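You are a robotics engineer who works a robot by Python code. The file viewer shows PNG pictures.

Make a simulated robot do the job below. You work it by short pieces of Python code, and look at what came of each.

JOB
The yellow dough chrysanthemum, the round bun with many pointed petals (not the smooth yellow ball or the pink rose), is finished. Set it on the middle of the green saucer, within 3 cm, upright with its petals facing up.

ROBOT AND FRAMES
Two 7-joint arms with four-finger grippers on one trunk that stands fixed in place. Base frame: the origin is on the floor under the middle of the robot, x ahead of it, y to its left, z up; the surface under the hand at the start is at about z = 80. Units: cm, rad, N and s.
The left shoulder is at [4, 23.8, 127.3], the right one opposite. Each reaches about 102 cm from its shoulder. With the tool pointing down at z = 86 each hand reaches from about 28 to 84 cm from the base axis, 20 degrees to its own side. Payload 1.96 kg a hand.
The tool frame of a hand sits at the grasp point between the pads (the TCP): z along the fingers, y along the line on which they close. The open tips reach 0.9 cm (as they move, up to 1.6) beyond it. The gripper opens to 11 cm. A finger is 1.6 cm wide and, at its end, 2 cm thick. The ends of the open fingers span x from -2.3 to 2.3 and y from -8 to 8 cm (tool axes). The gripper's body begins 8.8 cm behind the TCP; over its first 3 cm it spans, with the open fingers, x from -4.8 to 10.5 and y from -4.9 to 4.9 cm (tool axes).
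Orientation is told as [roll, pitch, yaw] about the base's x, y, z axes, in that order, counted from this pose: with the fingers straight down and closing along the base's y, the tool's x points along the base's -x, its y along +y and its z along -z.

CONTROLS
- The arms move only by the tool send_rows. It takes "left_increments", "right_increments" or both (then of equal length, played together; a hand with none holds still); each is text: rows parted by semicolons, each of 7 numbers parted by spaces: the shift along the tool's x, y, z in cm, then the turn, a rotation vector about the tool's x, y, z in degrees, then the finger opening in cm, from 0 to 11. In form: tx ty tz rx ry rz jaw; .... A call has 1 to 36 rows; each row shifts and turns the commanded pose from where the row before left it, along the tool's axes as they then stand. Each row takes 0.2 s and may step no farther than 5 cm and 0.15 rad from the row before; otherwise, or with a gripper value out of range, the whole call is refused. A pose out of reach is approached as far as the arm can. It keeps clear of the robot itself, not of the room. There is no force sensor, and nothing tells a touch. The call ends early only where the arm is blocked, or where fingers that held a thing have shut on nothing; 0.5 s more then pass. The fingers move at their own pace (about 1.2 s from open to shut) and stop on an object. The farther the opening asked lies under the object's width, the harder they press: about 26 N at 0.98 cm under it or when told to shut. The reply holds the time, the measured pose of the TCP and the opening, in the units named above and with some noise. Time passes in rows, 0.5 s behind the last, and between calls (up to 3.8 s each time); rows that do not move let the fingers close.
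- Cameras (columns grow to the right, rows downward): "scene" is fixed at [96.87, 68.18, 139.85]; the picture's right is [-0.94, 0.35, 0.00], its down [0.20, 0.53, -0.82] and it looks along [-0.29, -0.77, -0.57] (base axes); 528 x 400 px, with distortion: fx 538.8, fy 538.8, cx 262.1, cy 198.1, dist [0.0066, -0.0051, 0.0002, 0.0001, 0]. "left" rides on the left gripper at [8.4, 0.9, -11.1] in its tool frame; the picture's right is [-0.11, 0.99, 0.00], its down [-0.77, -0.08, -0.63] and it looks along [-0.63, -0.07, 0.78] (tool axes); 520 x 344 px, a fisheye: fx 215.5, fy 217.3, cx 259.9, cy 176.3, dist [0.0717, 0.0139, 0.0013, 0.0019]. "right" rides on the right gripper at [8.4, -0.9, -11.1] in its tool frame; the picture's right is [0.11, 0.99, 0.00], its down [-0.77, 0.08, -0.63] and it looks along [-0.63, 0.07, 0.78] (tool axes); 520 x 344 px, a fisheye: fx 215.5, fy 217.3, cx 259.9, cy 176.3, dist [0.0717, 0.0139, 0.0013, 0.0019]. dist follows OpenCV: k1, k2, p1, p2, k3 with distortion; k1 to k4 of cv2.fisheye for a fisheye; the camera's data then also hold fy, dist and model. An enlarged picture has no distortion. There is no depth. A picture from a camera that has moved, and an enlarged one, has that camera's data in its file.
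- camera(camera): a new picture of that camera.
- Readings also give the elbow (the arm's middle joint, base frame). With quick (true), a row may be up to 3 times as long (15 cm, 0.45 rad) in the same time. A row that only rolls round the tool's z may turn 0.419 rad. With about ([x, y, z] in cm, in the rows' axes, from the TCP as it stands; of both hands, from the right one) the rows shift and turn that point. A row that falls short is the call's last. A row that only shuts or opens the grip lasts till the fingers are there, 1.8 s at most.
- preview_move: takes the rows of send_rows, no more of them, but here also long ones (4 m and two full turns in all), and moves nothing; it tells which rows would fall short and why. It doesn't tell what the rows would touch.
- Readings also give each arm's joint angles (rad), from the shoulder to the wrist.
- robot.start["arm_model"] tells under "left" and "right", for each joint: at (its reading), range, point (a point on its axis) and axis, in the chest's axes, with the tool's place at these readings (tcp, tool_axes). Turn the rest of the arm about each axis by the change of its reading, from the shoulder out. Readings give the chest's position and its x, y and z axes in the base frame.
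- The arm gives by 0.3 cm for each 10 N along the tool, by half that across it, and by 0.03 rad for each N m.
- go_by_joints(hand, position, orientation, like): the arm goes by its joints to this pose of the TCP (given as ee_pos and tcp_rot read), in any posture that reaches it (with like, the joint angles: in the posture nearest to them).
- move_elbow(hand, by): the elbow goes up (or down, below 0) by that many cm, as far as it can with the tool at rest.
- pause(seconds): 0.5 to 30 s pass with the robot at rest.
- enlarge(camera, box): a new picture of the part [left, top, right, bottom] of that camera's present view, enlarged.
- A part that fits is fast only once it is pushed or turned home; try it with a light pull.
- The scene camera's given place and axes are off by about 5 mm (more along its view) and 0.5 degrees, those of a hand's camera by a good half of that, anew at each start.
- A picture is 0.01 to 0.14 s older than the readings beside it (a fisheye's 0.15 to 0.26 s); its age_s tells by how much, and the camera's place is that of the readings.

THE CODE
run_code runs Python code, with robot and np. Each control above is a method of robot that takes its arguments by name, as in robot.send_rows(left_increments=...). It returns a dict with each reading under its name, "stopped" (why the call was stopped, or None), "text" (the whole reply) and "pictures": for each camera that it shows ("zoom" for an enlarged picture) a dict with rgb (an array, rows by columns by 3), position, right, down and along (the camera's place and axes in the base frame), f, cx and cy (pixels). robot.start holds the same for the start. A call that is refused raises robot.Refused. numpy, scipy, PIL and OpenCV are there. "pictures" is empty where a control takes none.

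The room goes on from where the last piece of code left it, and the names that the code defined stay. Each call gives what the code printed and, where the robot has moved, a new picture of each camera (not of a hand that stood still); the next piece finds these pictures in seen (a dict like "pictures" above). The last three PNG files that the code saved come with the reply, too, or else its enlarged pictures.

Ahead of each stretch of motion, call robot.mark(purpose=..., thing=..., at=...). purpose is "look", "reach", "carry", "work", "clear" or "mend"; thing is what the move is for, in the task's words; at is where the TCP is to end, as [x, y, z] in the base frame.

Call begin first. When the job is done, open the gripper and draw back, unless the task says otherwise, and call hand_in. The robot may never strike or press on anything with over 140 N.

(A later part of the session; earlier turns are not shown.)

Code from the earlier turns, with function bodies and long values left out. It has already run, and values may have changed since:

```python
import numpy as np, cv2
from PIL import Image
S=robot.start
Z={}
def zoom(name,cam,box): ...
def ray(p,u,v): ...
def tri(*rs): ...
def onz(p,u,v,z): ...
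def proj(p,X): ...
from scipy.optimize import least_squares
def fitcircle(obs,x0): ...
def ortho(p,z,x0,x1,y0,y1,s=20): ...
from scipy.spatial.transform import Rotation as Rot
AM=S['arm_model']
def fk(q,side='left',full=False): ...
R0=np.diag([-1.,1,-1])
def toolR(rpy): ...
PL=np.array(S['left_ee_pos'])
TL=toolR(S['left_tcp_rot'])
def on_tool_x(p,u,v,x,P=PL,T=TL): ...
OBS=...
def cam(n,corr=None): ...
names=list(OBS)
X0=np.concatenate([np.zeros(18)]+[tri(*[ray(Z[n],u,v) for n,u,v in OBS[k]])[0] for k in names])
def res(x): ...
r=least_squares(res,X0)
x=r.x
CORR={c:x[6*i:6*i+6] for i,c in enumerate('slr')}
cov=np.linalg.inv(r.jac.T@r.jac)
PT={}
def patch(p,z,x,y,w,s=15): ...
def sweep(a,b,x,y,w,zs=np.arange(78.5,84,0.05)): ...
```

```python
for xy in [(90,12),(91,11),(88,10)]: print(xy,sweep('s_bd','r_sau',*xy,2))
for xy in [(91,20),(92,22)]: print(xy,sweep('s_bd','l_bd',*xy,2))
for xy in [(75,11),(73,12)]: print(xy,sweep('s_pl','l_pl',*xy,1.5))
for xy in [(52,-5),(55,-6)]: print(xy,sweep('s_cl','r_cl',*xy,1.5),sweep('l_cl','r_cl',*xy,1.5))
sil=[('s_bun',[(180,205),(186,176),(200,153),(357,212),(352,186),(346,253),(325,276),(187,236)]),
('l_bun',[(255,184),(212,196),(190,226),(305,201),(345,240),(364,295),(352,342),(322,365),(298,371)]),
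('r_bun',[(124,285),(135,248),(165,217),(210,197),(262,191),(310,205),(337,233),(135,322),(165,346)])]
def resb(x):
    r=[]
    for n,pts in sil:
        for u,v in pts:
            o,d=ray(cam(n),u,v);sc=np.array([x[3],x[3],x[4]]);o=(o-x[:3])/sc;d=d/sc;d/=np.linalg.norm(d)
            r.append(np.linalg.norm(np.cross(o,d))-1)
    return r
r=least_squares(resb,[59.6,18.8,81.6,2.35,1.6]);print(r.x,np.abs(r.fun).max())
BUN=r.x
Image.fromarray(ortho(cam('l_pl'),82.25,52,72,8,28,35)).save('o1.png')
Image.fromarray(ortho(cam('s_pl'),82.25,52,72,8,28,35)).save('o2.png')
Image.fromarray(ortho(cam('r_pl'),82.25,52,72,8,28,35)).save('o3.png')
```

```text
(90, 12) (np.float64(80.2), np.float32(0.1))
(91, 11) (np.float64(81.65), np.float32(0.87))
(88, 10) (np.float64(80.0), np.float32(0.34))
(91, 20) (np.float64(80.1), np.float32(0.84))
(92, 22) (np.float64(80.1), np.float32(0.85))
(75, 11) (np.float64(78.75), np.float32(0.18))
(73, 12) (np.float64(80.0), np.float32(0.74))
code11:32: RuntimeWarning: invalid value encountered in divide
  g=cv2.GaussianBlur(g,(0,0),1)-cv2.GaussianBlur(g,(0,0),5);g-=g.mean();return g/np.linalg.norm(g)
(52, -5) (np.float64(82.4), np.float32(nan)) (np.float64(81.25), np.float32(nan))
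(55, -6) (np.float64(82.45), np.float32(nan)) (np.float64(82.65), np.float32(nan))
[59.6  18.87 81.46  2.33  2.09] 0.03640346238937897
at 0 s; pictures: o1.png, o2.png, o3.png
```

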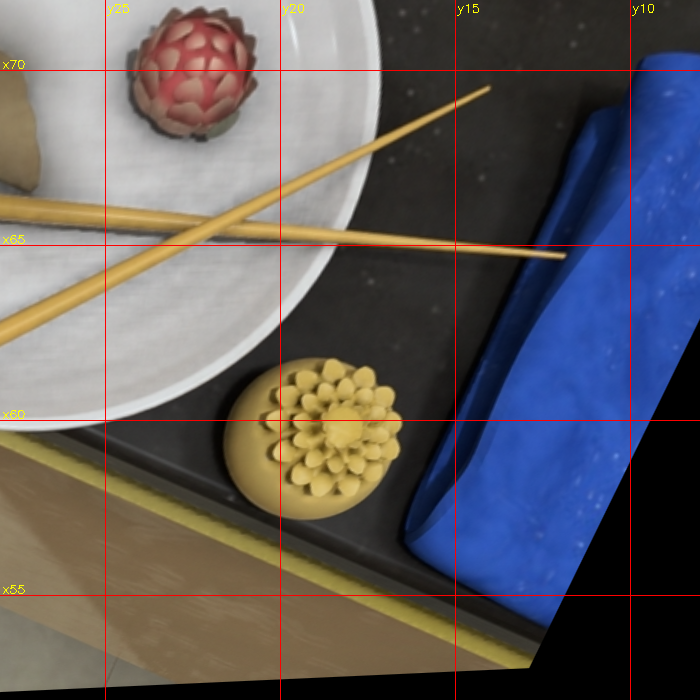

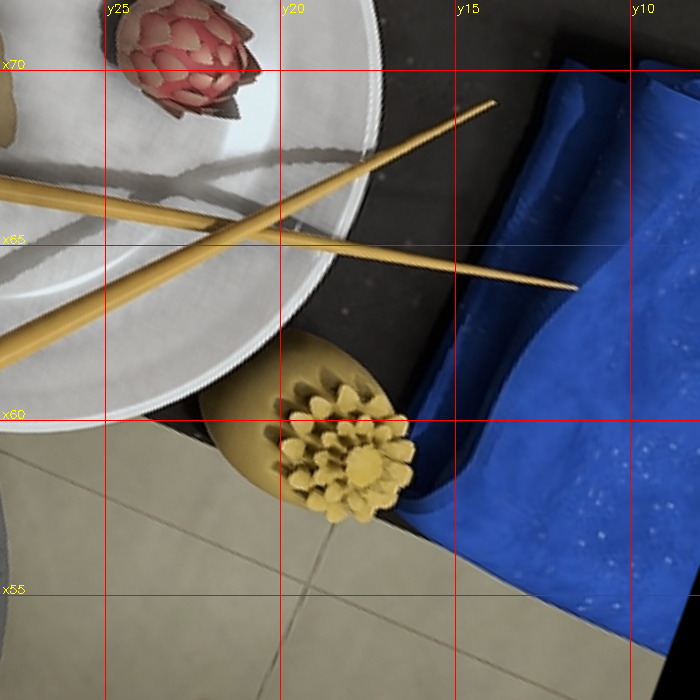

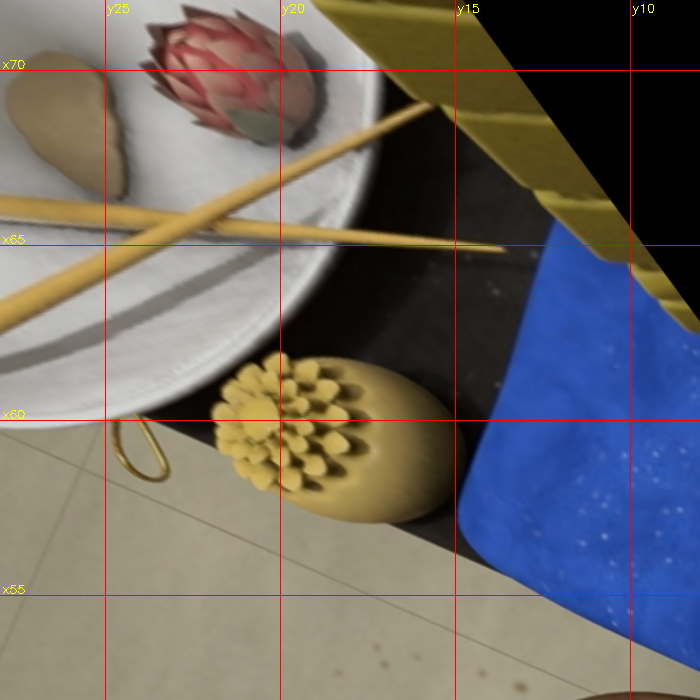

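```python
def Tof(psi,th,roll=0):
    psi,th=np.radians([psi,th])
    z=np.array([np.cos(psi)*np.cos(th),np.sin(psi)*np.cos(th),-np.sin(th)])
    x=np.array([np.cos(psi)*np.sin(th),np.sin(psi)*np.sin(th),np.cos(th)])
    return np.c_[x,np.cross(z,x),z]@Rot.from_rotvec([0,0,np.radians(roll)]).as_matrix()
def rpy(T): return Rot.from_matrix(T@R0).as_euler('xyz')
def rows_from(P,T,poses):
    out=[]
    for P2,T2,j in poses:
        d=T.T@(np.array(P2)-P);r=np.degrees(Rot.from_matrix(T.T@T2).as_rotvec())
        out.append(' '.join(f'{v:.3f}' for v in [*d,*r,j]));P,T=np.array(P2),T2
    return '; '.join(out)
RNG=np.array(AM['left']['range'])
def ik(P,T,q0,w=0.02):
    def f(q):
        p,t=fk(q);return np.r_[p-P,30*Rot.from_matrix(T.T@t).as_rotvec(),w*(q-q0)]
    r=least_squares(f,np.clip(q0,RNG[:,0]+1e-3,RNG[:,1]-1e-3),bounds=(RNG[:,0],RNG[:,1]));return r.x,np.linalg.norm(r.fun[:6])
SH=np.array([4,23.83,127.3]);SAU=np.array([96.62,4.92,80.55])
U=(SAU-SH)*[1,1,0];DS=np.linalg.norm(U);U/=DS;PSI=np.degrees(np.arctan2(U[1],U[0]));print(DS,PSI)
Tg=Tof(50,30);off=np.array([-1.5,0,0.5]);Pg=np.array([59.6,18.87,81.6])-Tg@off
Tp=Tof(PSI,30)
poses=[(Pg-6*Tg[:,2]+[0,0,5],Tg,7),(Pg,Tg,7),(Pg+[0,0,7],Tg,7),(SAU-12*U+[0,0,8]-Tp@off,Tp,7)]
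for s in (8,6,5,4.5,4,3.5,3.2,3,2.8,2.5): poses.append((SAU-s*U+[0,0,1.6]-Tp@off,Tp,7))
q=np.array(S['left_joint angles'])
for P,T,j in poses:
    q,e=ik(P,T,q);print(P,q,round(e,2),fk(q,full=True)[2][3], np.linalg.norm(P-22.79*T[:,2]-SH).round(2))
r=robot.preview_move(left_increments=rows_from(PL,TL,poses));print(r['text'])
```

```text
94.53069607275724 -11.539347348196442
[56.46 15.13 91.15] [ 1.4   0.22 -2.07  1.87  2.04 -2.86  0.79] 0.0 [ 46.98  30.47 118.47] 52.56
[59.8  19.11 83.15] [ 1.24  0.29 -2.03  1.69  1.51 -2.52  0.35] 0.0 [ 44.38  33.75 111.81] 57.67
[59.8  19.11 90.15] [ 1.41  0.29 -2.09  1.82  1.72 -2.58  0.46] 0.0 [ 46.38  33.87 118.81] 54.0
[85.17  7.26 90.1 ] [ 1.62  0.1  -2.57  1.23  0.32 -0.69 -0.57] 0.0 [ 48.28  26.66 126.88] 68.18
[89.09  6.46 83.7 ] [ 1.43  0.02 -2.57  0.85  0.23 -0.49 -0.61] 0.0 [ 47.44  22.83 118.31] 74.44
[91.05  6.06 83.7 ] [ 1.38 -0.02 -2.57  0.69  0.26 -0.38 -0.69] 0.0 [ 46.92  21.15 116.36] 76.25
[92.03  5.86 83.7 ] [ 1.35 -0.04 -2.57  0.59  0.29 -0.31 -0.76] 0.0 [ 46.49  20.09 115.05] 77.15
[92.52  5.76 83.7 ] [ 1.33 -0.06 -2.57  0.53  0.32 -0.27 -0.81] 0.0 [ 46.19  19.47 114.25] 77.61
[93.01  5.66 83.7 ] [ 1.31 -0.08 -2.57  0.46  0.37 -0.22 -0.89] 0.0 [ 45.78  18.72 113.27] 78.06
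[93.5   5.56 83.7 ] [ 1.28 -0.1  -2.57  0.36  0.49 -0.16 -1.05] 0.0 [ 45.17  17.72 111.92] 78.52
[93.8  5.5 83.7] [ 1.24 -0.12 -2.57  0.27  0.76 -0.11 -1.34] 0.0 [ 44.48  16.73 110.56] 78.79
[93.99  5.46 83.7 ] [ 1.21 -0.14 -2.54  0.17  1.34 -0.08 -1.97] 0.09 [ 43.72  15.75 109.23] 78.98
[94.19  5.42 83.7 ] [ 1.21 -0.14 -2.56  0.17  1.38 -0.07 -1.99] 0.27 [ 43.71  15.72 109.24] 79.16
[94.48  5.36 83.7 ] [ 1.21 -0.14 -2.56  0.17  1.39 -0.07 -2.  ] 0.55 [ 43.74  15.72 109.29] 79.43
left hand would fall short: row 14 (row 14: the arm is stretched; short by 0.4 cm and 0.0 rad; no clear posture reaches the last pose from here)
at 0 s; pictures: scene
```

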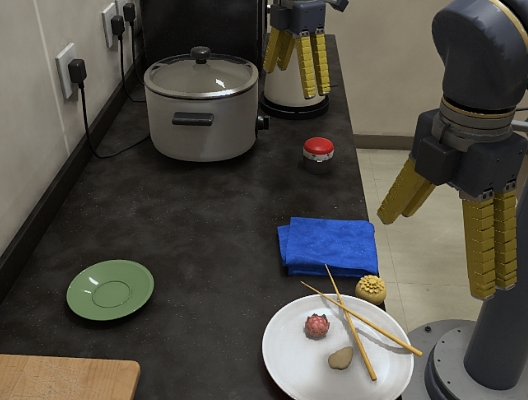

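```python
zoom('s_tipA','scene',[455,245,528,310]);zoom('s_tipB','scene',[368,170,443,235]);zoom('l_tip','left',[115,135,205,225])
def draw(n,pts,name,P=None):
    p=cam(n);im=p['rgb'].copy()
    for X in pts:
        u,v=proj(p,X);cv2.circle(im,(int(round(u)),int(round(v))),2,(255,0,0),-1)
    Image.fromarray(im).save(name+'.png')
pts=[PL+TL@np.array([x,s*y,z]) for s in(-1,1) for x in(-2.3,-.7,.7,2.3) for y,z in((5.5,0),(6,.9),(8,.2))]
for n in('s_tipA','s_tipB','l_tip'): draw(n,pts,n)
```

```text
s_tipA {'position': array([ 96.87,  68.18, 139.85]), 'right': array([-0.94,  0.35,  0.  ]), 'down': array([ 0.2 ,  0.53, -0.82]), 'along': array([-0.29, -0.77, -0.57]), 'f': 3310.9, 'cx': -1129.6, 'cy': -287.6, 'age_s': 0.123, 'rgb': (399, 528, 3)}
s_tipB {'position': array([ 96.87,  68.18, 139.85]), 'right': array([-0.94,  0.35,  0.  ]), 'down': array([ 0.2 ,  0.53, -0.82]), 'along': array([-0.29, -0.77, -0.57]), 'f': 3306.7, 'cx': -615.5, 'cy': 172.5, 'age_s': 0.123, 'rgb': (399, 528, 3)}
l_tip {'position': array([ 54.29,  33.4 , 114.15]), 'right': array([-0.05,  1.  , -0.  ]), 'down': array([0.78, 0.04, 0.63]), 'along': array([ 0.63,  0.03, -0.78]), 'f': 1012.9, 'cx': 782.6, 'cy': 239.5, 'age_s': 0.198, 'rgb': (520, 520, 3)}
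at 0 s; pictures: s_tipA.png, s_tipB.png, l_tip.png
```

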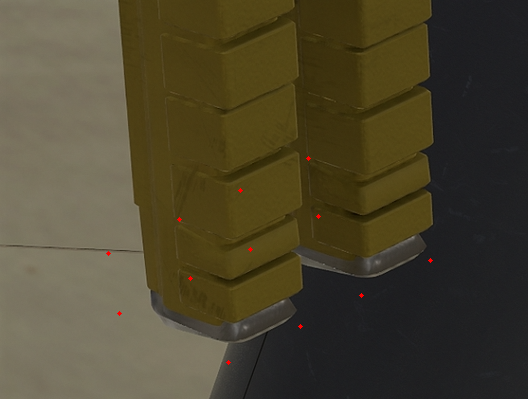

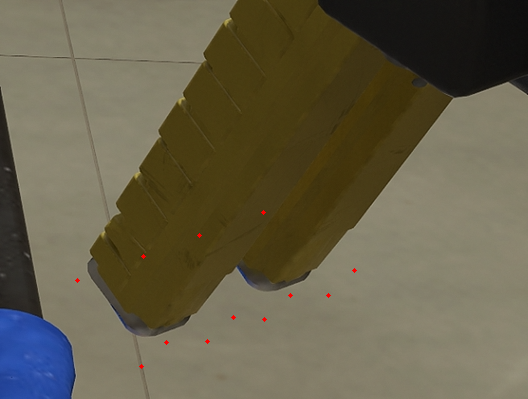

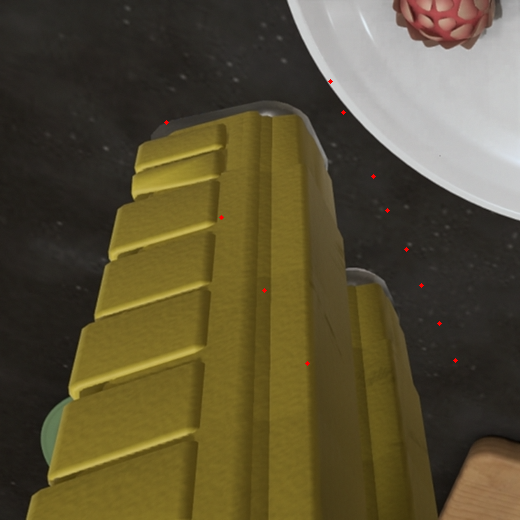

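```python
def obstacles():
    O={}
    a=np.radians(np.arange(150,290,1.));
    O['plate']=np.vstack([np.c_[69.77+r*np.cos(a),27.27+r*np.sin(a),np.full_like(a,z)] for r,z in((10.15,82.3),(10.1,82.0),(9.6,81.4),(8.8,80.7))])
    t=np.linspace(0,.6,80)[:,None];O['chop']=PT['c1t']*(1-t)+PT['c1b']*t
    e=np.array([[57,14.9],[60,14.0],[62,13.4],[65.7,12.1]]);xs=np.arange(57,65.7,.2);ys=np.interp(xs,e[:,0],e[:,1])
    n=np.array([-np.sin(np.radians(24)),-np.cos(np.radians(24))])
    O['cloth']=np.vstack([np.c_[xs+n[0]*s,ys+n[1]*s,np.full_like(xs,82.3 if s<5 else 82.65)] for s in np.arange(0,12,.3)]+[np.c_[xs-n[0]*1.4,ys-n[1]*1.4,np.full_like(xs,81)]]+[[[56.5,15.8,81.8],[56.6,16.5,81.3]]])
    return O
OB=obstacles()
def clear(P,T,w,tip=1.3):
    out={}
    for k,pts in OB.items():
        c=(pts-P)@T;x,y,z=np.abs(c[:,0]),np.abs(c[:,1]),c[:,2]
        f=np.clip((0-z)/8.8,-.15,1);yi=w/2*(1-f)+1.9*f;yo=(w/2+2.3)*(1-f)+4.7*f
        d=np.c_[np.maximum(.7-x,x-2.3),np.maximum(yi-y,y-yo),np.maximum(z-tip,-8.8-z)]
        d1=np.linalg.norm(np.maximum(d,0),axis=1)+np.minimum(d.max(1),0)
        d=np.c_[np.maximum(-4.8-c[:,0],c[:,0]-10),y-4.9,z+8.8]
        d2=np.linalg.norm(np.maximum(d,0),axis=1)+np.minimum(d.max(1),0)
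        out[k]=round(float(min(d1.min(),d2.min()))-(0.15 if k=='chop' else 0),2)
    out['table']=round(float((P+T@[-2.3,0,tip])[2]-80.05),2)
    return out
B=np.array([59.6,18.87,81.6]);off=np.array([-1.5,0,0.1])
for th in(30,35,40):
    for psi in(35,40,45,50,55):
        T=Tof(psi,th);P=B-T@off
        print(th,psi,clear(P,T,5.6),clear(P,T,4.6))
```

```text
30 35 {'plate': 1.19, 'chop': 0.29, 'cloth': -0.3, 'table': 0.26} {'plate': 1.12, 'chop': 0.67, 'cloth': -0.24, 'table': 0.26}
30 40 {'plate': 1.4, 'chop': 0.14, 'cloth': -0.22, 'table': 0.26} {'plate': 1.28, 'chop': 0.55, 'cloth': -0.12, 'table': 0.26}
30 45 {'plate': 1.14, 'chop': 0.02, 'cloth': -0.12, 'table': 0.26} {'plate': 1.08, 'chop': 0.46, 'cloth': -0.02, 'table': 0.26}
30 50 {'plate': 0.92, 'chop': -0.0, 'cloth': 0.0, 'table': 0.26} {'plate': 0.91, 'chop': 0.4, 'cloth': 0.08, 'table': 0.26}
30 55 {'plate': 0.74, 'chop': 0.04, 'cloth': 0.18, 'table': 0.26} {'plate': 0.74, 'chop': 0.38, 'cloth': 0.22, 'table': 0.26}
35 35 {'plate': 0.99, 'chop': 0.13, 'cloth': -0.18, 'table': 0.21} {'plate': 0.92, 'chop': 0.49, 'cloth': -0.08, 'table': 0.21}
35 40 {'plate': 1.19, 'chop': -0.01, 'cloth': -0.08, 'table': 0.21} {'plate': 1.08, 'chop': 0.39, 'cloth': 0.05, 'table': 0.21}
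35 45 {'plate': 0.95, 'chop': -0.1, 'cloth': 0.05, 'table': 0.21} {'plate': 0.89, 'chop': 0.33, 'cloth': 0.16, 'table': 0.21}
35 50 {'plate': 0.72, 'chop': -0.13, 'cloth': 0.24, 'table': 0.21} {'plate': 0.71, 'chop': 0.28, 'cloth': 0.32, 'table': 0.21}
35 55 {'plate': 0.52, 'chop': -0.13, 'cloth': 0.43, 'table': 0.21} {'plate': 0.52, 'chop': 0.28, 'cloth': 0.49, 'table': 0.21}
40 35 {'plate': 0.78, 'chop': -0.05, 'cloth': -0.19, 'table': 0.17} {'plate': 0.71, 'chop': 0.3, 'cloth': -0.03, 'table': 0.17}
40 40 {'plate': 0.97, 'chop': -0.15, 'cloth': 0.0, 'table': 0.17} {'plate': 0.86, 'chop': 0.22, 'cloth': 0.15, 'table': 0.17}
40 45 {'plate': 0.74, 'chop': -0.21, 'cloth': 0.21, 'table': 0.17} {'plate': 0.68, 'chop': 0.18, 'cloth': 0.35, 'table': 0.17}
40 50 {'plate': 0.52, 'chop': -0.22, 'cloth': 0.45, 'table': 0.17} {'plate': 0.51, 'chop': 0.16, 'cloth': 0.55, 'table': 0.17}
40 55 {'plate': 0.31, 'chop': -0.23, 'cloth': 0.67, 'table': 0.17} {'plate': 0.31, 'chop': 0.17, 'cloth': 0.75, 'table': 0.17}
at 0 s; pictures: none, as the robot has not moved
```

```python
for th in(30,33):
  for roll in(0,-5,-10):
    for psi in(52,58,64):
        T=Tof(psi,th,roll);P=B+[0,0,.05]-T@off
        q,e=ik(P,T,np.array([1.24,0.29,-2.03,1.69,1.51,-2.52,0.35]))
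        print(th,roll,psi,clear(P,T,5.5,1.1),T[:,1],q,round(e,2))
from scipy.spatial.transform import Slerp
Tg=Tof(58,31,-4);Pg=B-Tg@off
Ppre=Pg-3.0*Tg[:,2]+[0,0,3.0]
def path(P0,T0,P1,T1,j0,j1,n,bump=np.zeros(3),ease=True):
    sl=Slerp([0,1],Rot.from_matrix([T0,T1]));out=[]
    w=np.ones(n)
    if ease and n>=4: w[0]=w[-1]=.4;w[1]=w[-2]=.8
    for s in np.cumsum(w)/w.sum():
        s=min(s,1);out.append((P0+(P1-P0)*s+np.array(bump)*4*s*(1-s),sl(s).as_matrix(),j0+(j1-j0)*s))
    return out
print(np.degrees(Rot.from_matrix(TL.T@Tg).magnitude()))
way=path(PL,TL,Ppre,Tg,11,5.7,20,[0,0,2])
q=np.array(S['left_joint angles'])
for P,T,j in way:
    q,e=ik(P,T,q);pp=fk(q,full=True)[2];print(P,T[:,2],q,round(e,2),pp[3],pp[5],P+T@[8.4,.9,-11.1])
print(robot.preview_move(left_increments=rows_from(PL,TL,way+path(Ppre,Tg,Pg,Tg,5.7,5.7,4)))['text'])
```

```text
30 0 52 {'plate': 1.08, 'chop': 0.18, 'cloth': 0.13, 'table': 0.41} [ 0.79 -0.62  0.  ] [ 1.24  0.29 -2.03  1.66  1.53 -2.52  0.37] 0.0
30 0 58 {'plate': 0.85, 'chop': 0.22, 'cloth': 0.32, 'table': 0.41} [ 0.85 -0.53  0.  ] [ 1.26  0.25 -2.05  1.6   1.67 -2.55  0.46] 0.0
30 0 64 {'plate': 0.67, 'chop': 0.28, 'cloth': 0.55, 'table': 0.41} [ 0.9  -0.44  0.  ] [ 1.29  0.2  -2.08  1.53  1.78 -2.54  0.53] 0.0
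30 -5 52 {'plate': 1.16, 'chop': 0.59, 'cloth': 0.53, 'table': 0.41} [ 0.81 -0.58  0.08] [ 1.24  0.29 -2.03  1.67  1.54 -2.53  0.46] 0.0
30 -5 58 {'plate': 0.91, 'chop': 0.47, 'cloth': 0.74, 'table': 0.41} [ 0.87 -0.49  0.08] [ 1.26  0.25 -2.06  1.6   1.67 -2.54  0.55] 0.0
30 -5 64 {'plate': 0.4, 'chop': 0.38, 'cloth': 0.68, 'table': 0.41} [ 0.91 -0.4   0.08] [ 1.29  0.2  -2.09  1.53  1.79 -2.53  0.62] 0.0
30 -10 52 {'plate': 1.17, 'chop': 0.35, 'cloth': 0.9, 'table': 0.42} [ 0.83 -0.54  0.15] [ 1.23  0.29 -2.03  1.67  1.54 -2.53  0.55] 0.0
30 -10 58 {'plate': 0.74, 'chop': 0.26, 'cloth': 0.78, 'table': 0.42} [ 0.88 -0.45  0.15] [ 1.27  0.24 -2.07  1.61  1.67 -2.54  0.64] 0.0
30 -10 64 {'plate': 0.3, 'chop': 0.22, 'cloth': 0.6, 'table': 0.42} [ 0.92 -0.35  0.15] [ 1.3   0.2  -2.1   1.54  1.79 -2.51  0.7 ] 0.0
33 0 52 {'plate': 0.95, 'chop': 0.08, 'cloth': 0.27, 'table': 0.38} [ 0.79 -0.62  0.  ] [ 1.24  0.31 -1.99  1.68  1.5  -2.46  0.3 ] 0.0
33 0 58 {'plate': 0.73, 'chop': 0.12, 'cloth': 0.49, 'table': 0.38} [ 0.85 -0.53 -0.  ] [ 1.25  0.27 -2.    1.62  1.63 -2.5   0.4 ] 0.0
33 0 64 {'plate': 0.65, 'chop': 0.18, 'cloth': 0.74, 'table': 0.38} [ 0.9  -0.44 -0.  ] [ 1.27  0.24 -2.03  1.55  1.75 -2.51  0.48] 0.0
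33 -5 52 {'plate': 1.02, 'chop': 0.47, 'cloth': 0.68, 'table': 0.39} [ 0.81 -0.58  0.07] [ 1.23  0.31 -1.99  1.68  1.5  -2.47  0.39] 0.0
33 -5 58 {'plate': 0.89, 'chop': 0.5, 'cloth': 0.91, 'table': 0.39} [ 0.87 -0.49  0.07] [ 1.25  0.28 -2.01  1.62  1.63 -2.5   0.49] 0.0
33 -5 64 {'plate': 0.39, 'chop': 0.4, 'cloth': 1.15, 'table': 0.39} [ 0.92 -0.39  0.07] [ 1.28  0.24 -2.04  1.56  1.75 -2.5   0.56] 0.0
33 -10 52 {'plate': 1.13, 'chop': 0.36, 'cloth': 1.1, 'table': 0.39} [ 0.83 -0.53  0.15] [ 1.23  0.32 -1.99  1.68  1.5  -2.48  0.48] 0.0
33 -10 58 {'plate': 0.67, 'chop': 0.27, 'cloth': 1.24, 'table': 0.39} [ 0.89 -0.44  0.15] [ 1.25  0.28 -2.01  1.62  1.63 -2.5   0.58] 0.0
33 -10 64 {'plate': 0.22, 'chop': 0.23, 'cloth': 1.07, 'table': 0.39} [ 0.93 -0.35  0.15] [ 1.28  0.23 -2.05  1.56  1.75 -2.49  0.65] 0.0
134.17197303106704
[ 62.67  33.39 102.73] [-0.02  0.02 -1.  ] [ 1.31  0.81 -1.2   1.61  2.18 -2.23  1.66] 0.0 [ 36.04  53.63 119.89] [ 63.02  32.86 125.52] [ 54.39  33.09 113.96]
[ 62.48  32.68 102.38] [-0.04  0.07 -1.  ] [ 1.32  0.78 -1.24  1.6   2.2  -2.28  1.63] 0.0 [ 36.96  52.66 120.12] [ 63.39  31.04 125.09] [ 54.51  32.55 113.83]
[ 62.25  31.79 101.9 ] [-0.06  0.14 -0.99] [ 1.34  0.74 -1.28  1.6   2.23 -2.34  1.6 ] 0.0 [ 38.05  51.43 120.38] [ 63.71  28.71 124.43] [ 54.69  31.82 113.62]
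[ 62.02  30.89 101.37] [-0.08  0.2  -0.98] [ 1.36  0.71 -1.33  1.6   2.25 -2.4   1.57] 0.0 [ 39.08  50.16 120.58] [ 63.86  26.34 123.62] [ 54.89  31.03 113.35]
[ 61.79  30.   100.79] [-0.09  0.27 -0.96] [ 1.37  0.67 -1.38  1.6   2.27 -2.46  1.54] 0.0 [ 40.04  48.87 120.72] [ 63.84  23.95 122.67] [ 55.1   30.18 113.03]
[ 61.56  29.11 100.16] [-0.09  0.33 -0.94] [ 1.38  0.64 -1.43  1.6   2.29 -2.51  1.51] 0.0 [ 40.93  47.55 120.79] [ 63.65  21.58 121.57] [ 55.33  29.27 112.64]
[61.33 28.22 99.49] [-0.09  0.39 -0.92] [ 1.39  0.6  -1.47  1.6   2.3  -2.56  1.47] 0.0 [ 41.75  46.22 120.79] [ 63.27  19.25 120.35] [ 55.56  28.29 112.19]
[61.1  27.32 98.77] [-0.07  0.45 -0.89] [ 1.4   0.57 -1.52  1.61  2.31 -2.61  1.44] 0.0 [ 42.5   44.88 120.7 ] [ 62.73  16.97 119.01] [ 55.78  27.25 111.67]
[60.87 26.43 98.  ] [-0.05  0.51 -0.86] [ 1.4   0.53 -1.56  1.62  2.32 -2.66  1.41] 0.0 [ 43.18  43.53 120.51] [ 62.02  14.77 117.55] [ 55.99  26.16 111.07]
[60.64 25.54 97.19] [-0.02  0.56 -0.83] [ 1.4   0.5  -1.61  1.62  2.32 -2.7   1.38] 0.0 [ 43.77  42.19 120.23] [ 61.15  12.68 116.  ] [ 56.18  25.01 110.4 ]
[60.4  24.65 96.33] [ 0.01  0.61 -0.79] [ 1.39  0.47 -1.65  1.63  2.32 -2.75  1.34] 0.0 [ 44.29  40.87 119.85] [ 60.13  10.7  114.35] [ 56.35  23.8  109.65]
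[60.17 23.75 95.42] [ 0.05  0.65 -0.76] [ 1.39  0.44 -1.69  1.64  2.32 -2.79  1.31] 0.0 [ 44.72  39.57 119.36] [ 58.97   8.87 112.63] [ 56.48  22.55 108.82]
[59.94 22.86 94.46] [ 0.1   0.69 -0.72] [ 1.38  0.41 -1.73  1.65  2.31 -2.84  1.27] 0.0 [ 45.06  38.32 118.76] [ 57.68   7.19 110.85] [ 56.58  21.26 107.9 ]
[59.71 21.97 93.46] [ 0.15  0.72 -0.68] [ 1.37  0.38 -1.77  1.66  2.29 -2.86  1.23] 0.0 [ 45.35  37.09 118.19] [ 56.3    5.67 109.02] [ 56.63  19.94 106.91]
[59.48 21.07 92.41] [ 0.2   0.73 -0.65] [ 1.36  0.35 -1.82  1.67  2.24 -2.86  1.15] 0.0 [ 45.62  35.88 117.71] [ 54.82   4.34 107.16] [ 56.63  18.58 105.83]
[59.25 20.18 91.31] [ 0.26  0.75 -0.61] [ 1.35  0.32 -1.86  1.68  2.19 -2.86  1.08] 0.0 [ 45.78  34.73 117.08] [ 53.28   3.18 105.27] [ 56.58  17.21 104.67]
[59.02 19.29 90.17] [ 0.32  0.75 -0.58] [ 1.34  0.29 -1.9   1.69  2.13 -2.86  1.  ] 0.0 [ 45.84  33.68 116.28] [ 51.7    2.22 103.37] [ 56.47  15.83 103.44]
[58.79 18.4  88.97] [ 0.38  0.74 -0.55] [ 1.32  0.27 -1.94  1.7   2.07 -2.86  0.91] 0.0 [ 45.78  32.77 115.3 ] [ 50.09   1.44 101.47] [ 56.31  14.44 102.12]
[58.6  17.68 87.98] [ 0.43  0.73 -0.53] [ 1.3   0.26 -1.96  1.7   2.01 -2.86  0.84] 0.0 [ 45.62  32.16 114.37] [48.8   0.96 99.97] [ 56.14  13.33 101.01]
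[58.51 17.33 87.48] [ 0.45  0.73 -0.52] [ 1.29  0.25 -1.97  1.71  1.98 -2.86  0.8 ] 0.0 [ 45.51  31.9  113.85] [48.16  0.76 99.22] [ 56.04  12.78 100.43]
every row is in reach
at 0 s; pictures: scene
```

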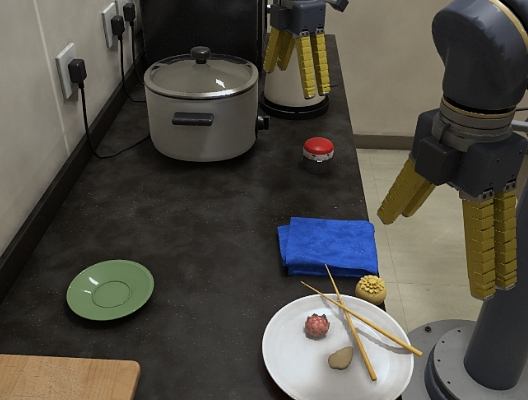

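```python
Tg=Tof(55,31,-5);Pg=B-Tg@off
Ppre=Pg-2.5*Tg[:,2]+[0,0,2.5]
for s in np.linspace(0,1,6): print(clear(Ppre+(Pg-Ppre)*s,Tg,5.7,1.1))
Pc,Tc=fk(np.array(AM['left']['at']))
U_,_,V_=np.linalg.svd(Tc);Tc=U_@V_
def go(poses):
    global Pc,Tc,last
    last=robot.send_rows(left_increments=rows_from(Pc,Tc,poses))
    Pc,Tc=np.array(poses[-1][0]),poses[-1][1]
    print(last['text']);print('cmd',Pc,np.round(rpy(Tc),3).tolist(),'stopped',last['stopped'])
    p,t=fk(np.array(last['left_joint angles']));print('fk',p,'rot err deg',np.degrees(Rot.from_matrix(Tc.T@toolR(last['left_tcp_rot'])).as_rotvec()))
    return last
way=path(Pc,Tc,Ppre,Tg,11,5.7,19,[0,0,2])
pv=robot.preview_move(left_increments=rows_from(Pc,Tc,way))['text'];print(pv)
if 'every row' in pv:
    robot.mark(purpose='reach',thing='yellow dough chrysanthemum',at=Pg.tolist())
    go(way)
```

```text
{'plate': 4.62, 'chop': 2.01, 'cloth': 2.75, 'table': 4.14}
{'plate': 3.87, 'chop': 1.42, 'cloth': 2.33, 'table': 3.38}
{'plate': 3.11, 'chop': 1.0, 'cloth': 1.91, 'table': 2.62}
{'plate': 2.35, 'chop': 0.68, 'cloth': 1.48, 'table': 1.87}
{'plate': 1.64, 'chop': 0.36, 'cloth': 1.06, 'table': 1.11}
{'plate': 1.0, 'chop': 0.51, 'cloth': 0.64, 'table': 0.35}
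every row is in reach
time: 4.5
left_ee_pos: [58.67, 17.67, 86.78]
left_tcp_rot: [0.139, 1.024, -2.017]
left_gripper_width: 5.77
left_joint angles: [1.379, 0.216, -2.129, 1.726, 1.78, -2.536, 0.618]
left_elbow: [46.69, 30.68, 117.15]
right_ee_pos: [57.85, -16.63, 101.78]
right_tcp_rot: [-0.001, 0.0, 0.152]
right_gripper_width: 11.03
right_joint angles: [1.47, 0.627, -1.497, 1.808, 2.133, -1.957, 1.663]
right_elbow: [41.91, -47.18, 123.81]
left joints allow a turn about the tool's z of: [3.665, -2.443]
chest position: [0.0, 0.03, 127.39]
chest axes: [[1.0, 0.0, 0.0], [0.0, 1.0, 0.0], [0.0, 0.0, 1.0]]
cmd [58.66 17.75 86.72] [0.144, 1.023, -2.013] stopped None
fk [58.62 17.61 86.77] rot err deg [0.11 0.02 0.11]
at 4 s; pictures: scene, left
```

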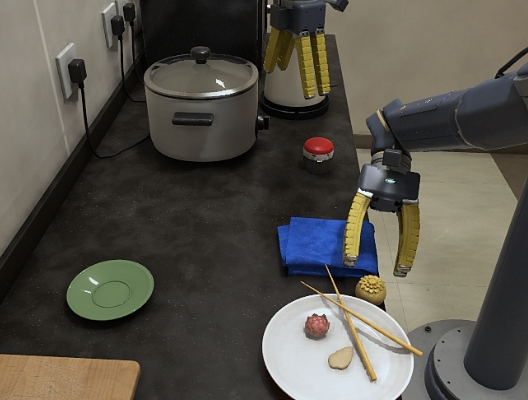

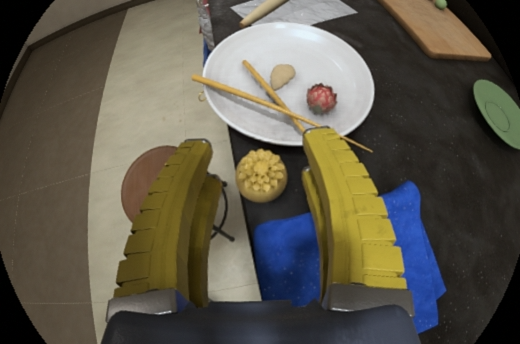

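```python
zoom('s_p1','scene',[325,215,435,315]);zoom('h_p1','left',[170,105,360,245]);zoom('r_p1','right',[395,95,485,185])
P1=np.array(last['left_ee_pos']);T1=toolR(last['left_tcp_rot'])
print(P1+T1@[8.4,.9,-11.1],seen['left']['position'])
for n in('s_p1','h_p1','r_p1'): print(n,proj(cam(n),PT['bun']))
```

```text
s_p1 {'position': array([ 96.87,  68.18, 139.85]), 'right': array([-0.94,  0.35,  0.  ]), 'down': array([ 0.2 ,  0.53, -0.82]), 'along': array([-0.29, -0.77, -0.57]), 'f': 2151.0, 'cx': -206.4, 'cy': -67.4, 'age_s': 0.111, 'rgb': (399, 528, 3)}
h_p1 {'position': array([55.77, 13.33, 99.52]), 'right': array([ 0.81, -0.58, -0.02]), 'down': array([-0.55, -0.76, -0.34]), 'along': array([ 0.18,  0.29, -0.94]), 'f': 543.1, 'cx': 244.3, 'cy': 263.6, 'age_s': 0.219, 'rgb': (520, 520, 3)}
r_p1 {'position': array([ 49.67, -18.8 , 112.86]), 'right': array([-0.26,  0.97, -0.  ]), 'down': array([0.75, 0.2 , 0.63]), 'along': array([ 0.61,  0.16, -0.78]), 'f': 634.2, 'cx': -443.2, 'cy': 414.7, 'age_s': 0.191, 'rgb': (520, 520, 3)}
[55.87 13.32 99.74] [55.77 13.33 99.52]
s_p1 [233.18 262.45]
h_p1 [251.65 236.26]
r_p1 [183.29 343.57]
at 4 s; pictures: s_p1.png, h_p1.png, r_p1.png
```

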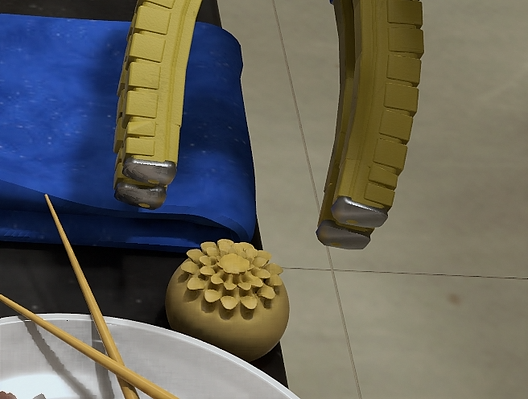

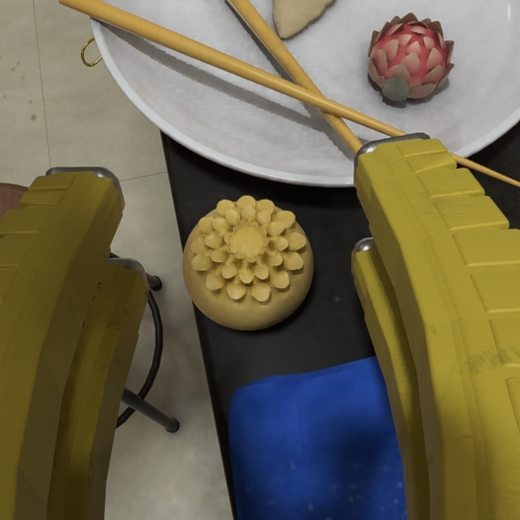

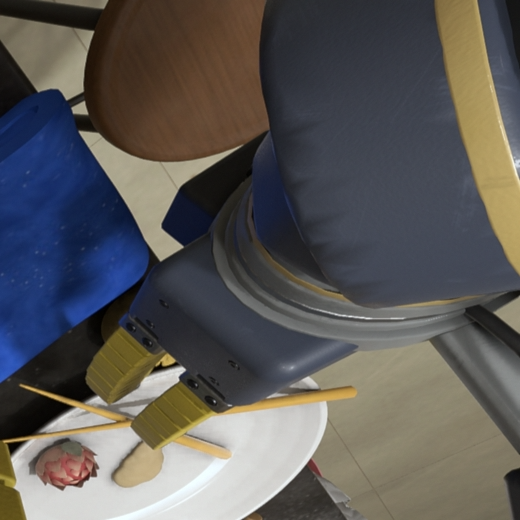

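```python
def handcam(n,P,T):
    p=Z[n]; 
    p['position']=P+T@HC[0];p['right'],p['down'],p['along']=(T@HC[1]).T
rs=[robot.camera(camera='left') for _ in range(8)]
print(rs[0].keys())
print(np.array([r['pictures']['left']['position'] for r in rs]))
print(np.array([r.get('left_ee_pos',[0,0,0]) for r in rs]))
s,h=cam('s_p1'),cam('h_p1')
for n,a,b in [('up far',(150,161),(393,137)),('up near',(362,203),(80,168)),('low near in',(321,222),(138,263)),('low far in',(165,188),(360,241)),('up far out',(125,160),(428,137)),('up far in',(176,165),(360,148)),('up near in',(338,198),(115,175)),('bun',(235,263),(247,241)),('chop',(47,194),(521,184))]:
    X,e=tri(ray(s,*a),ray(h,*b));print(n,X,Tc.T@(X-Pc),np.round(e,2))
print('bun from hand',onz(h,247,241,83.67),onz(h,248,266,81.45))
for n,a in [('low far capctr',(140,195)),('low near capctr',(343,236))]: print(n,on_tool_x(s,*a,-1.5,Pc,Tc))
def on_tool_z(p,u,v,z,P,T):
    o,d=ray(p,u,v);o=T.T@(o-P);d=T.T@d
    return o+d*(z-o[2])/d[2]
for a in[(140,195),(343,236),(150,171),(360,213)]: print([on_tool_z(s,*a,z,Pc,Tc) for z in(.8,1.2,1.5)])
```

```text
dict_keys(['stopped', 'text', 'taken', 'pictures'])
[[55.77 13.33 99.52]
 [55.77 13.33 99.52]
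 [55.77 13.33 99.52]
 [55.77 13.33 99.52]
 [55.77 13.33 99.52]
 [55.77 13.33 99.52]
 [55.77 13.33 99.52]
 [55.77 13.33 99.52]]
[[0 0 0]
 [0 0 0]
 [0 0 0]
 [0 0 0]
 [0 0 0]
 [0 0 0]
 [0 0 0]
 [0 0 0]]
up far [62.77 17.27 88.32] [2.06 3.84 0.86] [0.07 0.07]
up near [56.3  21.36 87.79] [ 2.09 -3.83  0.82] [0.05 0.05]
low near in [56.28 19.45 85.22] [-1.01 -3.02  0.8 ] [0.13 0.13]
low far in [61.38 16.25 85.8 ] [-0.88  3.02  0.76] [0.02 0.02]
up far out [63.53 16.8  88.21] [1.91 4.72 0.96] [0.08 0.08]
up far in [61.94 17.59 88.2 ] [1.92 2.96 0.75] [0.01 0.01]
up near in [56.9  20.74 87.7 ] [ 1.85 -3.    0.74] [0.04 0.04]
bun [59.45 18.8  83.57] [-2.02 -0.13  2.75] [0.04 0.04]
chop [65.87 15.02 85.96] [-0.33  7.48  2.02] [0.17 0.17]
bun from hand [59.4  18.79 83.67] [59.38 18.76 81.45]
low far capctr [-1.5   3.84  1.03]
low near capctr [-1.5  -3.84  1.03]
[array([-2.21,  3.8 ,  0.8 ]), array([-0.98,  3.87,  1.2 ]), array([-0.06,  3.93,  1.5 ])]
[array([-2.22, -3.95,  0.8 ]), array([-0.99, -3.76,  1.2 ]), array([-0.07, -3.61,  1.5 ])]
[array([0.83, 3.77, 0.8 ]), array([2.01, 3.84, 1.2 ]), array([2.89, 3.9 , 1.5 ])]
[array([ 0.83, -3.97,  0.8 ]), array([ 2.01, -3.77,  1.2 ]), array([ 2.9 , -3.63,  1.5 ])]
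at 4 s; pictures: none, as the robot has not moved
```

```python
B=np.array([59.5,18.83,81.63]);off=np.array([-1.5,0,0.0])
Pg=B-Tg@off;print(Pg,clear(Pg,Tg,5.3,1.05))
robot.mark(purpose='reach',thing='yellow dough chrysanthemum',at=Pg.tolist())
go(path(Pc,Tc,Pg,Tg,5.7,5.7,6))
zoom('s_p2','scene',[325,235,425,325]);zoom('h_p2','left',[170,105,360,245])
```

```text
[59.83 19.54 82.91] {'plate': 1.03, 'chop': 0.59, 'cloth': 0.64, 'table': 0.36}
time: 6.1
left_ee_pos: [59.82, 19.4, 83.03]
left_tcp_rot: [0.141, 1.025, -2.015]
left_gripper_width: 5.77
left_joint angles: [1.272, 0.26, -2.072, 1.639, 1.6, -2.48, 0.489]
left_elbow: [44.95, 32.41, 113.13]
right_ee_pos: [57.85, -16.63, 101.78]
right_tcp_rot: [-0.001, 0.0, 0.152]
right_gripper_width: 11.03
right_joint angles: [1.47, 0.627, -1.497, 1.808, 2.133, -1.957, 1.663]
right_elbow: [41.91, -47.18, 123.81]
left joints allow a turn about the tool's z of: [3.491, -2.443]
chest position: [0.0, 0.04, 127.39]
chest axes: [[1.0, 0.0, 0.0], [0.0, 1.0, 0.0], [0.0, 0.0, 1.0]]
cmd [59.83 19.54 82.91] [0.144, 1.023, -2.013] stopped None
fk [59.74 19.44 82.84] rot err deg [0.1  0.08 0.06]
s_p2 {'position': array([ 96.87,  68.18, 139.85]), 'right': array([-0.94,  0.35,  0.  ]), 'down': array([ 0.2 ,  0.53, -0.82]), 'along': array([-0.29, -0.77, -0.57]), 'f': 2390.8, 'cx': -236.7, 'cy': -163.6, 'age_s': 0.123, 'rgb': (399, 528, 3)}
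h_p2 {'position': array([56.98, 15.12, 95.68]), 'right': array([ 0.81, -0.58, -0.02]), 'down': array([-0.55, -0.76, -0.34]), 'along': array([ 0.18,  0.29, -0.94]), 'f': 543.1, 'cx': 244.3, 'cy': 263.6, 'age_s': 0.198, 'rgb': (520, 520, 3)}
at 6 s; pictures: scene, left, s_p2.png, h_p2.png
```

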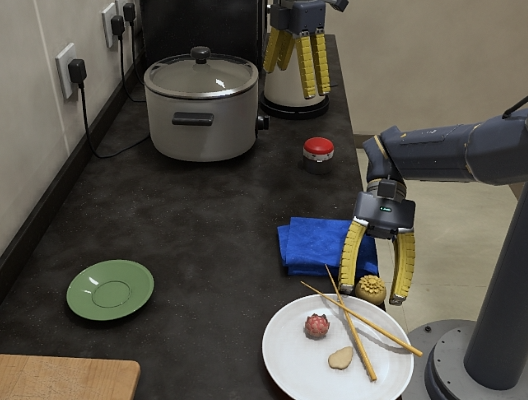

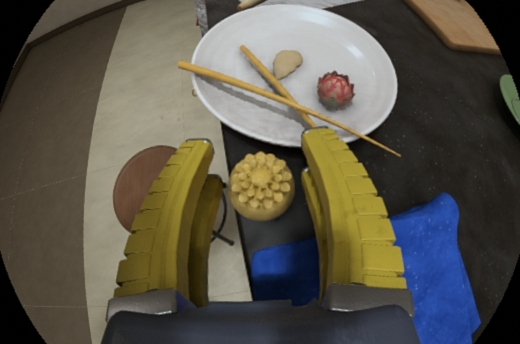

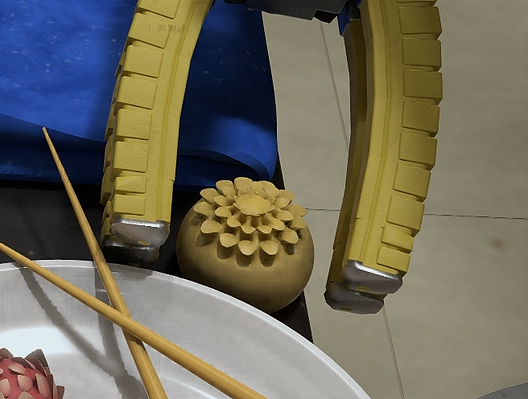

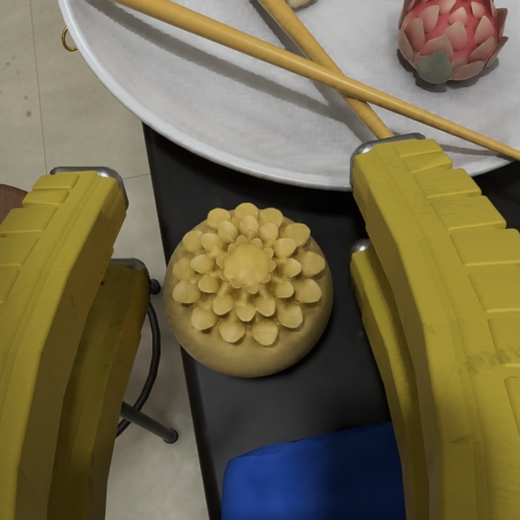

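```python
go([(Pg,Tg,4.1),(Pg,Tg,4.1)])
zoom('s_p3','scene',[325,235,425,325]);zoom('h_p3','left',[170,105,360,245])
```

```text
time: 7.0
left_ee_pos: [59.83, 19.41, 83.03]
left_tcp_rot: [0.141, 1.025, -2.015]
left_gripper_width: 4.28
left_joint angles: [1.272, 0.26, -2.072, 1.639, 1.599, -2.478, 0.487]
left_elbow: [44.95, 32.41, 113.13]
right_ee_pos: [57.85, -16.63, 101.78]
right_tcp_rot: [-0.001, 0.0, 0.152]
right_gripper_width: 11.03
right_joint angles: [1.47, 0.627, -1.497, 1.808, 2.133, -1.957, 1.663]
right_elbow: [41.91, -47.18, 123.81]
left joints allow a turn about the tool's z of: [3.491, -2.443]
chest position: [0.0, 0.04, 127.39]
chest axes: [[1.0, 0.0, 0.0], [0.0, 1.0, 0.0], [0.0, 0.0, 1.0]]
cmd [59.83 19.54 82.91] [0.144, 1.023, -2.013] stopped None
fk [59.74 19.43 82.82] rot err deg [0.1  0.08 0.06]
s_p3 {'position': array([ 96.87,  68.18, 139.85]), 'right': array([-0.94,  0.35,  0.  ]), 'down': array([ 0.2 ,  0.53, -0.82]), 'along': array([-0.29, -0.77, -0.57]), 'f': 2390.8, 'cx': -236.7, 'cy': -163.6, 'age_s': 0.14, 'rgb': (399, 528, 3)}
h_p3 {'position': array([56.99, 15.13, 95.68]), 'right': array([ 0.81, -0.58, -0.02]), 'down': array([-0.55, -0.76, -0.34]), 'along': array([ 0.18,  0.29, -0.94]), 'f': 543.1, 'cx': 244.3, 'cy': 263.6, 'age_s': 0.215, 'rgb': (520, 520, 3)}
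at 7 s; pictures: scene, left, s_p3.png, h_p3.png
```

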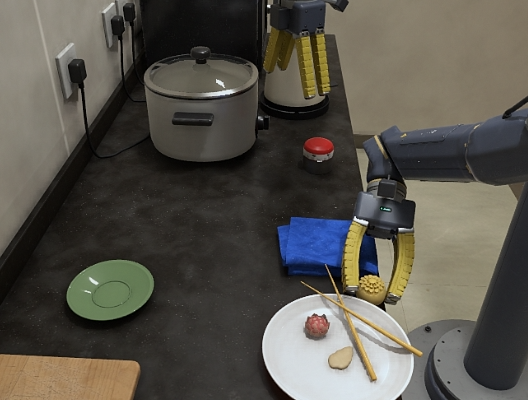

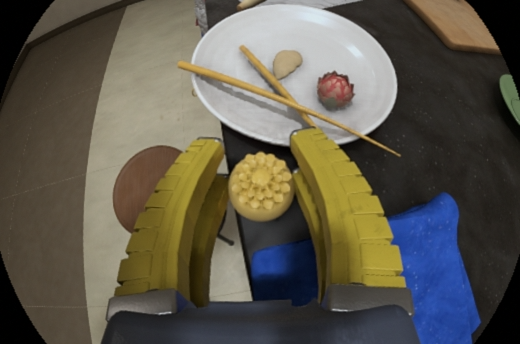

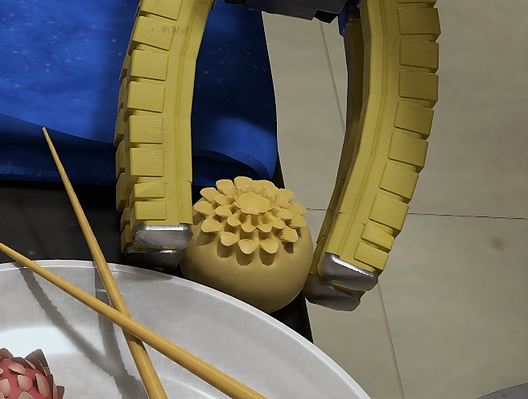

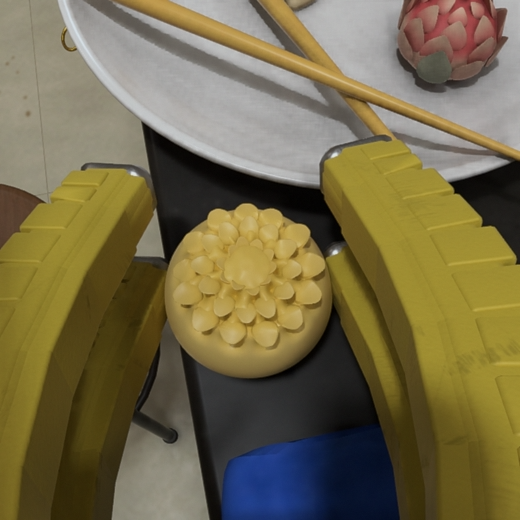

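```python
Tp=Tof(PSI,31,-5)
robot.mark(purpose='carry',thing='yellow dough chrysanthemum',at=(SAU-3.5*U+[0,0,2.3]-Tp@off).tolist())
go([(Pg,Tg,3.8),(Pg+[-.05,-.05,.5],Tg,3.8),(Pg+[-.1,-.15,1.3],Tg,3.8),(Pg+[-.1,-.25,2.0],Tg,3.8)])
zoom('s_p4','scene',[325,235,425,325]);zoom('h_p4','left',[170,105,360,245])
```

```text
time: 8.6
left_ee_pos: [59.78, 19.18, 84.9]
left_tcp_rot: [0.141, 1.025, -2.017]
left_gripper_width: 3.95
left_joint angles: [1.318, 0.26, -2.084, 1.681, 1.667, -2.508, 0.529]
left_elbow: [45.84, 32.42, 114.79]
right_ee_pos: [57.85, -16.63, 101.78]
right_tcp_rot: [-0.001, 0.0, 0.152]
right_gripper_width: 11.03
right_joint angles: [1.47, 0.627, -1.497, 1.808, 2.133, -1.957, 1.663]
right_elbow: [41.91, -47.18, 123.81]
left joints allow a turn about the tool's z of: [3.491, -2.443]
chest position: [0.0, 0.04, 127.39]
chest axes: [[1.0, 0.0, 0.0], [0.0, 1.0, 0.0], [0.0, 0.0, 1.0]]
cmd [59.73 19.29 84.91] [0.144, 1.023, -2.013] stopped None
fk [59.67 19.27 84.88] rot err deg [-0.    0.07  0.12]
s_p4 {'position': array([ 96.87,  68.18, 139.85]), 'right': array([-0.94,  0.35,  0.  ]), 'down': array([ 0.2 ,  0.53, -0.82]), 'along': array([-0.29, -0.77, -0.57]), 'f': 2390.8, 'cx': -236.7, 'cy': -163.6, 'age_s': 0.109, 'rgb': (399, 528, 3)}
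h_p4 {'position': array([56.83, 14.92, 97.77]), 'right': array([ 0.81, -0.58, -0.02]), 'down': array([-0.55, -0.76, -0.34]), 'along': array([ 0.19,  0.29, -0.94]), 'f': 543.1, 'cx': 244.3, 'cy': 263.6, 'age_s': 0.2, 'rgb': (520, 520, 3)}
at 9 s; pictures: scene, left, s_p4.png, h_p4.png
```

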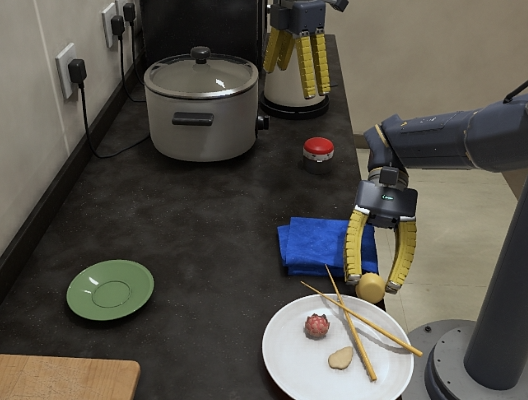

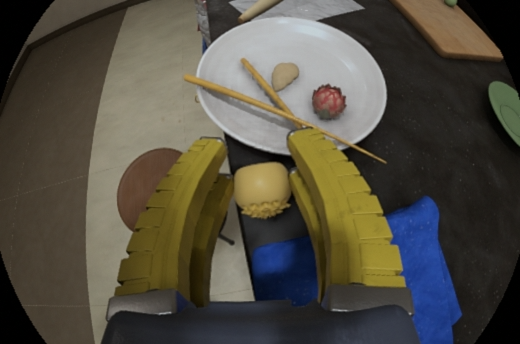

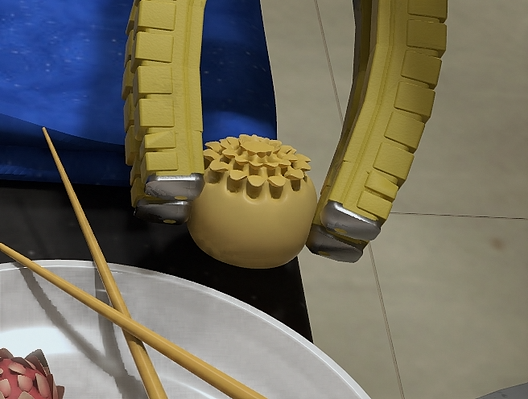

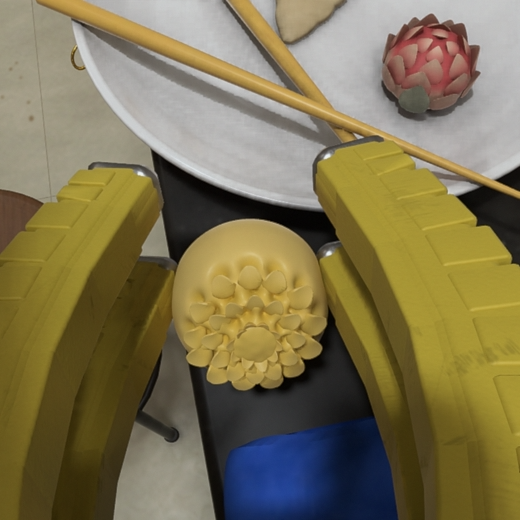

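```python
zoom('s_p5','scene',[325,235,425,325]);zoom('h_p5','left',[200,130,330,240]);r=robot.camera(camera='left');print(r['text'],r['taken'])
```

```text
s_p5 {'position': array([ 96.87,  68.18, 139.85]), 'right': array([-0.94,  0.35,  0.  ]), 'down': array([ 0.2 ,  0.53, -0.82]), 'along': array([-0.29, -0.77, -0.57]), 'f': 2390.8, 'cx': -236.7, 'cy': -163.6, 'age_s': 0.136, 'rgb': (399, 528, 3)}
h_p5 {'position': array([56.83, 14.92, 97.76]), 'right': array([ 0.81, -0.58, -0.02]), 'down': array([-0.55, -0.76, -0.34]), 'along': array([ 0.19,  0.29, -0.94]), 'f': 822.1, 'cx': 238.5, 'cy': 224.2, 'age_s': 0.211, 'rgb': (520, 520, 3)}
taken
at 9 s; pictures: s_p5.png, h_p5.png
```

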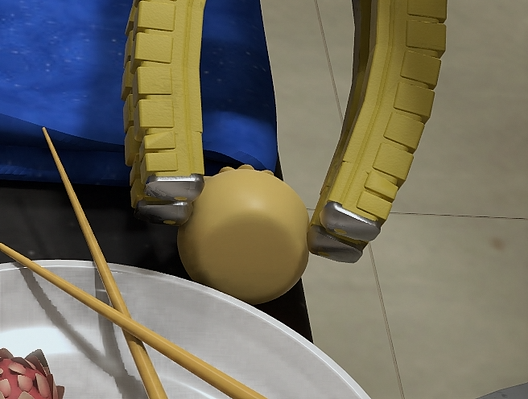

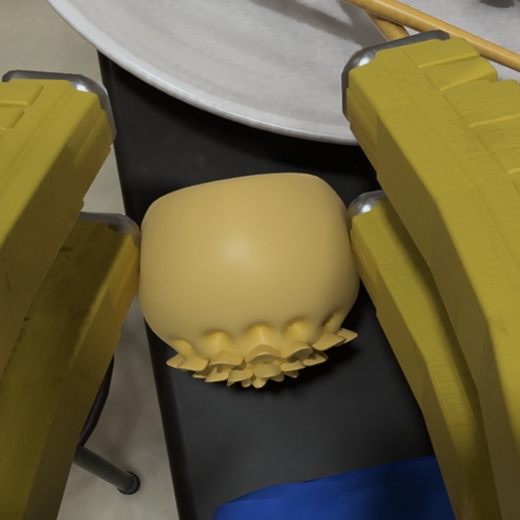

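```python
zoom('s_p6','scene',[335,255,405,310]);zoom('h_p6','left',[215,145,310,230])
s,h=cam('s_p5'),cam('h_p5')
for n,a,b in [('up far in',(202,180),(350,68)),('up near in',(328,203),(100,85)),('low near in',(311,228),(133,222)),('low far in',(191,204),(356,198))]:
    X,e=tri(ray(s,*a),ray(h,*b));print(n,X,Tc.T@(X-Pc),np.round(e,2))
X,e=tri(ray(s,246,240),ray(h,237,178));print('base ctr',X,Tc.T@(X-Pc),e)
o,d=ray(h,262,383)
for t in np.arange(13,17,.25):
    Y=o+d*t;print(Y,np.linalg.norm(Y-X).round(2),proj(s,Y))
```

```text
s_p6 {'position': array([ 96.87,  68.18, 139.85]), 'right': array([-0.94,  0.35,  0.  ]), 'down': array([ 0.2 ,  0.53, -0.82]), 'along': array([-0.29, -0.77, -0.57]), 'f': 3909.6, 'cx': -518.8, 'cy': -412.4, 'age_s': 0.136, 'rgb': (399, 528, 3)}
h_p6 {'position': array([56.83, 14.92, 97.76]), 'right': array([ 0.81, -0.58, -0.02]), 'down': array([-0.55, -0.76, -0.34]), 'along': array([ 0.19,  0.29, -0.94]), 'f': 1144.5, 'cx': 245.3, 'cy': 197.8, 'age_s': 0.211, 'rgb': (520, 520, 3)}
up far in [62.18 19.57 86.17] [1.75 2.   0.75] [0.07 0.07]
up near in [58.77 21.77 86.03] [ 1.91 -2.06  0.69] [0.05 0.05]
low near in [58.16 20.44 83.5 ] [-1.02 -2.05  0.76] [0.08 0.08]
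low far in [61.64 18.33 83.84] [-0.94  2.04  0.82] [0.04 0.04]
base ctr [60.33 20.06 83.29] [-0.88 -0.04  1.67] [np.float64(0.14099753493378345), np.float64(0.14099753493379857)]
[58.14 16.51 84.92] 4.48 [259.66 122.32]
[58.17 16.54 84.68] 4.36 [258.56 128.43]
[58.19 16.58 84.43] 4.25 [257.46 134.51]
[58.22 16.61 84.18] 4.15 [256.37 140.59]
[58.24 16.64 83.94] 4.06 [255.28 146.64]
[58.27 16.67 83.69] 3.99 [254.19 152.68]
[58.29 16.7  83.44] 3.94 [253.1  158.71]
[58.32 16.73 83.2 ] 3.9 [252.02 164.72]
[58.34 16.76 82.95] 3.87 [250.93 170.71]
[58.37 16.79 82.7 ] 3.86 [249.86 176.69]
[58.39 16.82 82.46] 3.87 [248.78 182.65]
[58.42 16.85 82.21] 3.89 [247.71 188.59]
[58.44 16.88 81.96] 3.93 [246.64 194.52]
[58.47 16.91 81.72] 3.99 [245.57 200.44]
[58.49 16.94 81.47] 4.05 [244.51 206.34]
[58.52 16.97 81.22] 4.14 [243.45 212.22]
at 9 s; pictures: s_p6.png, h_p6.png
```

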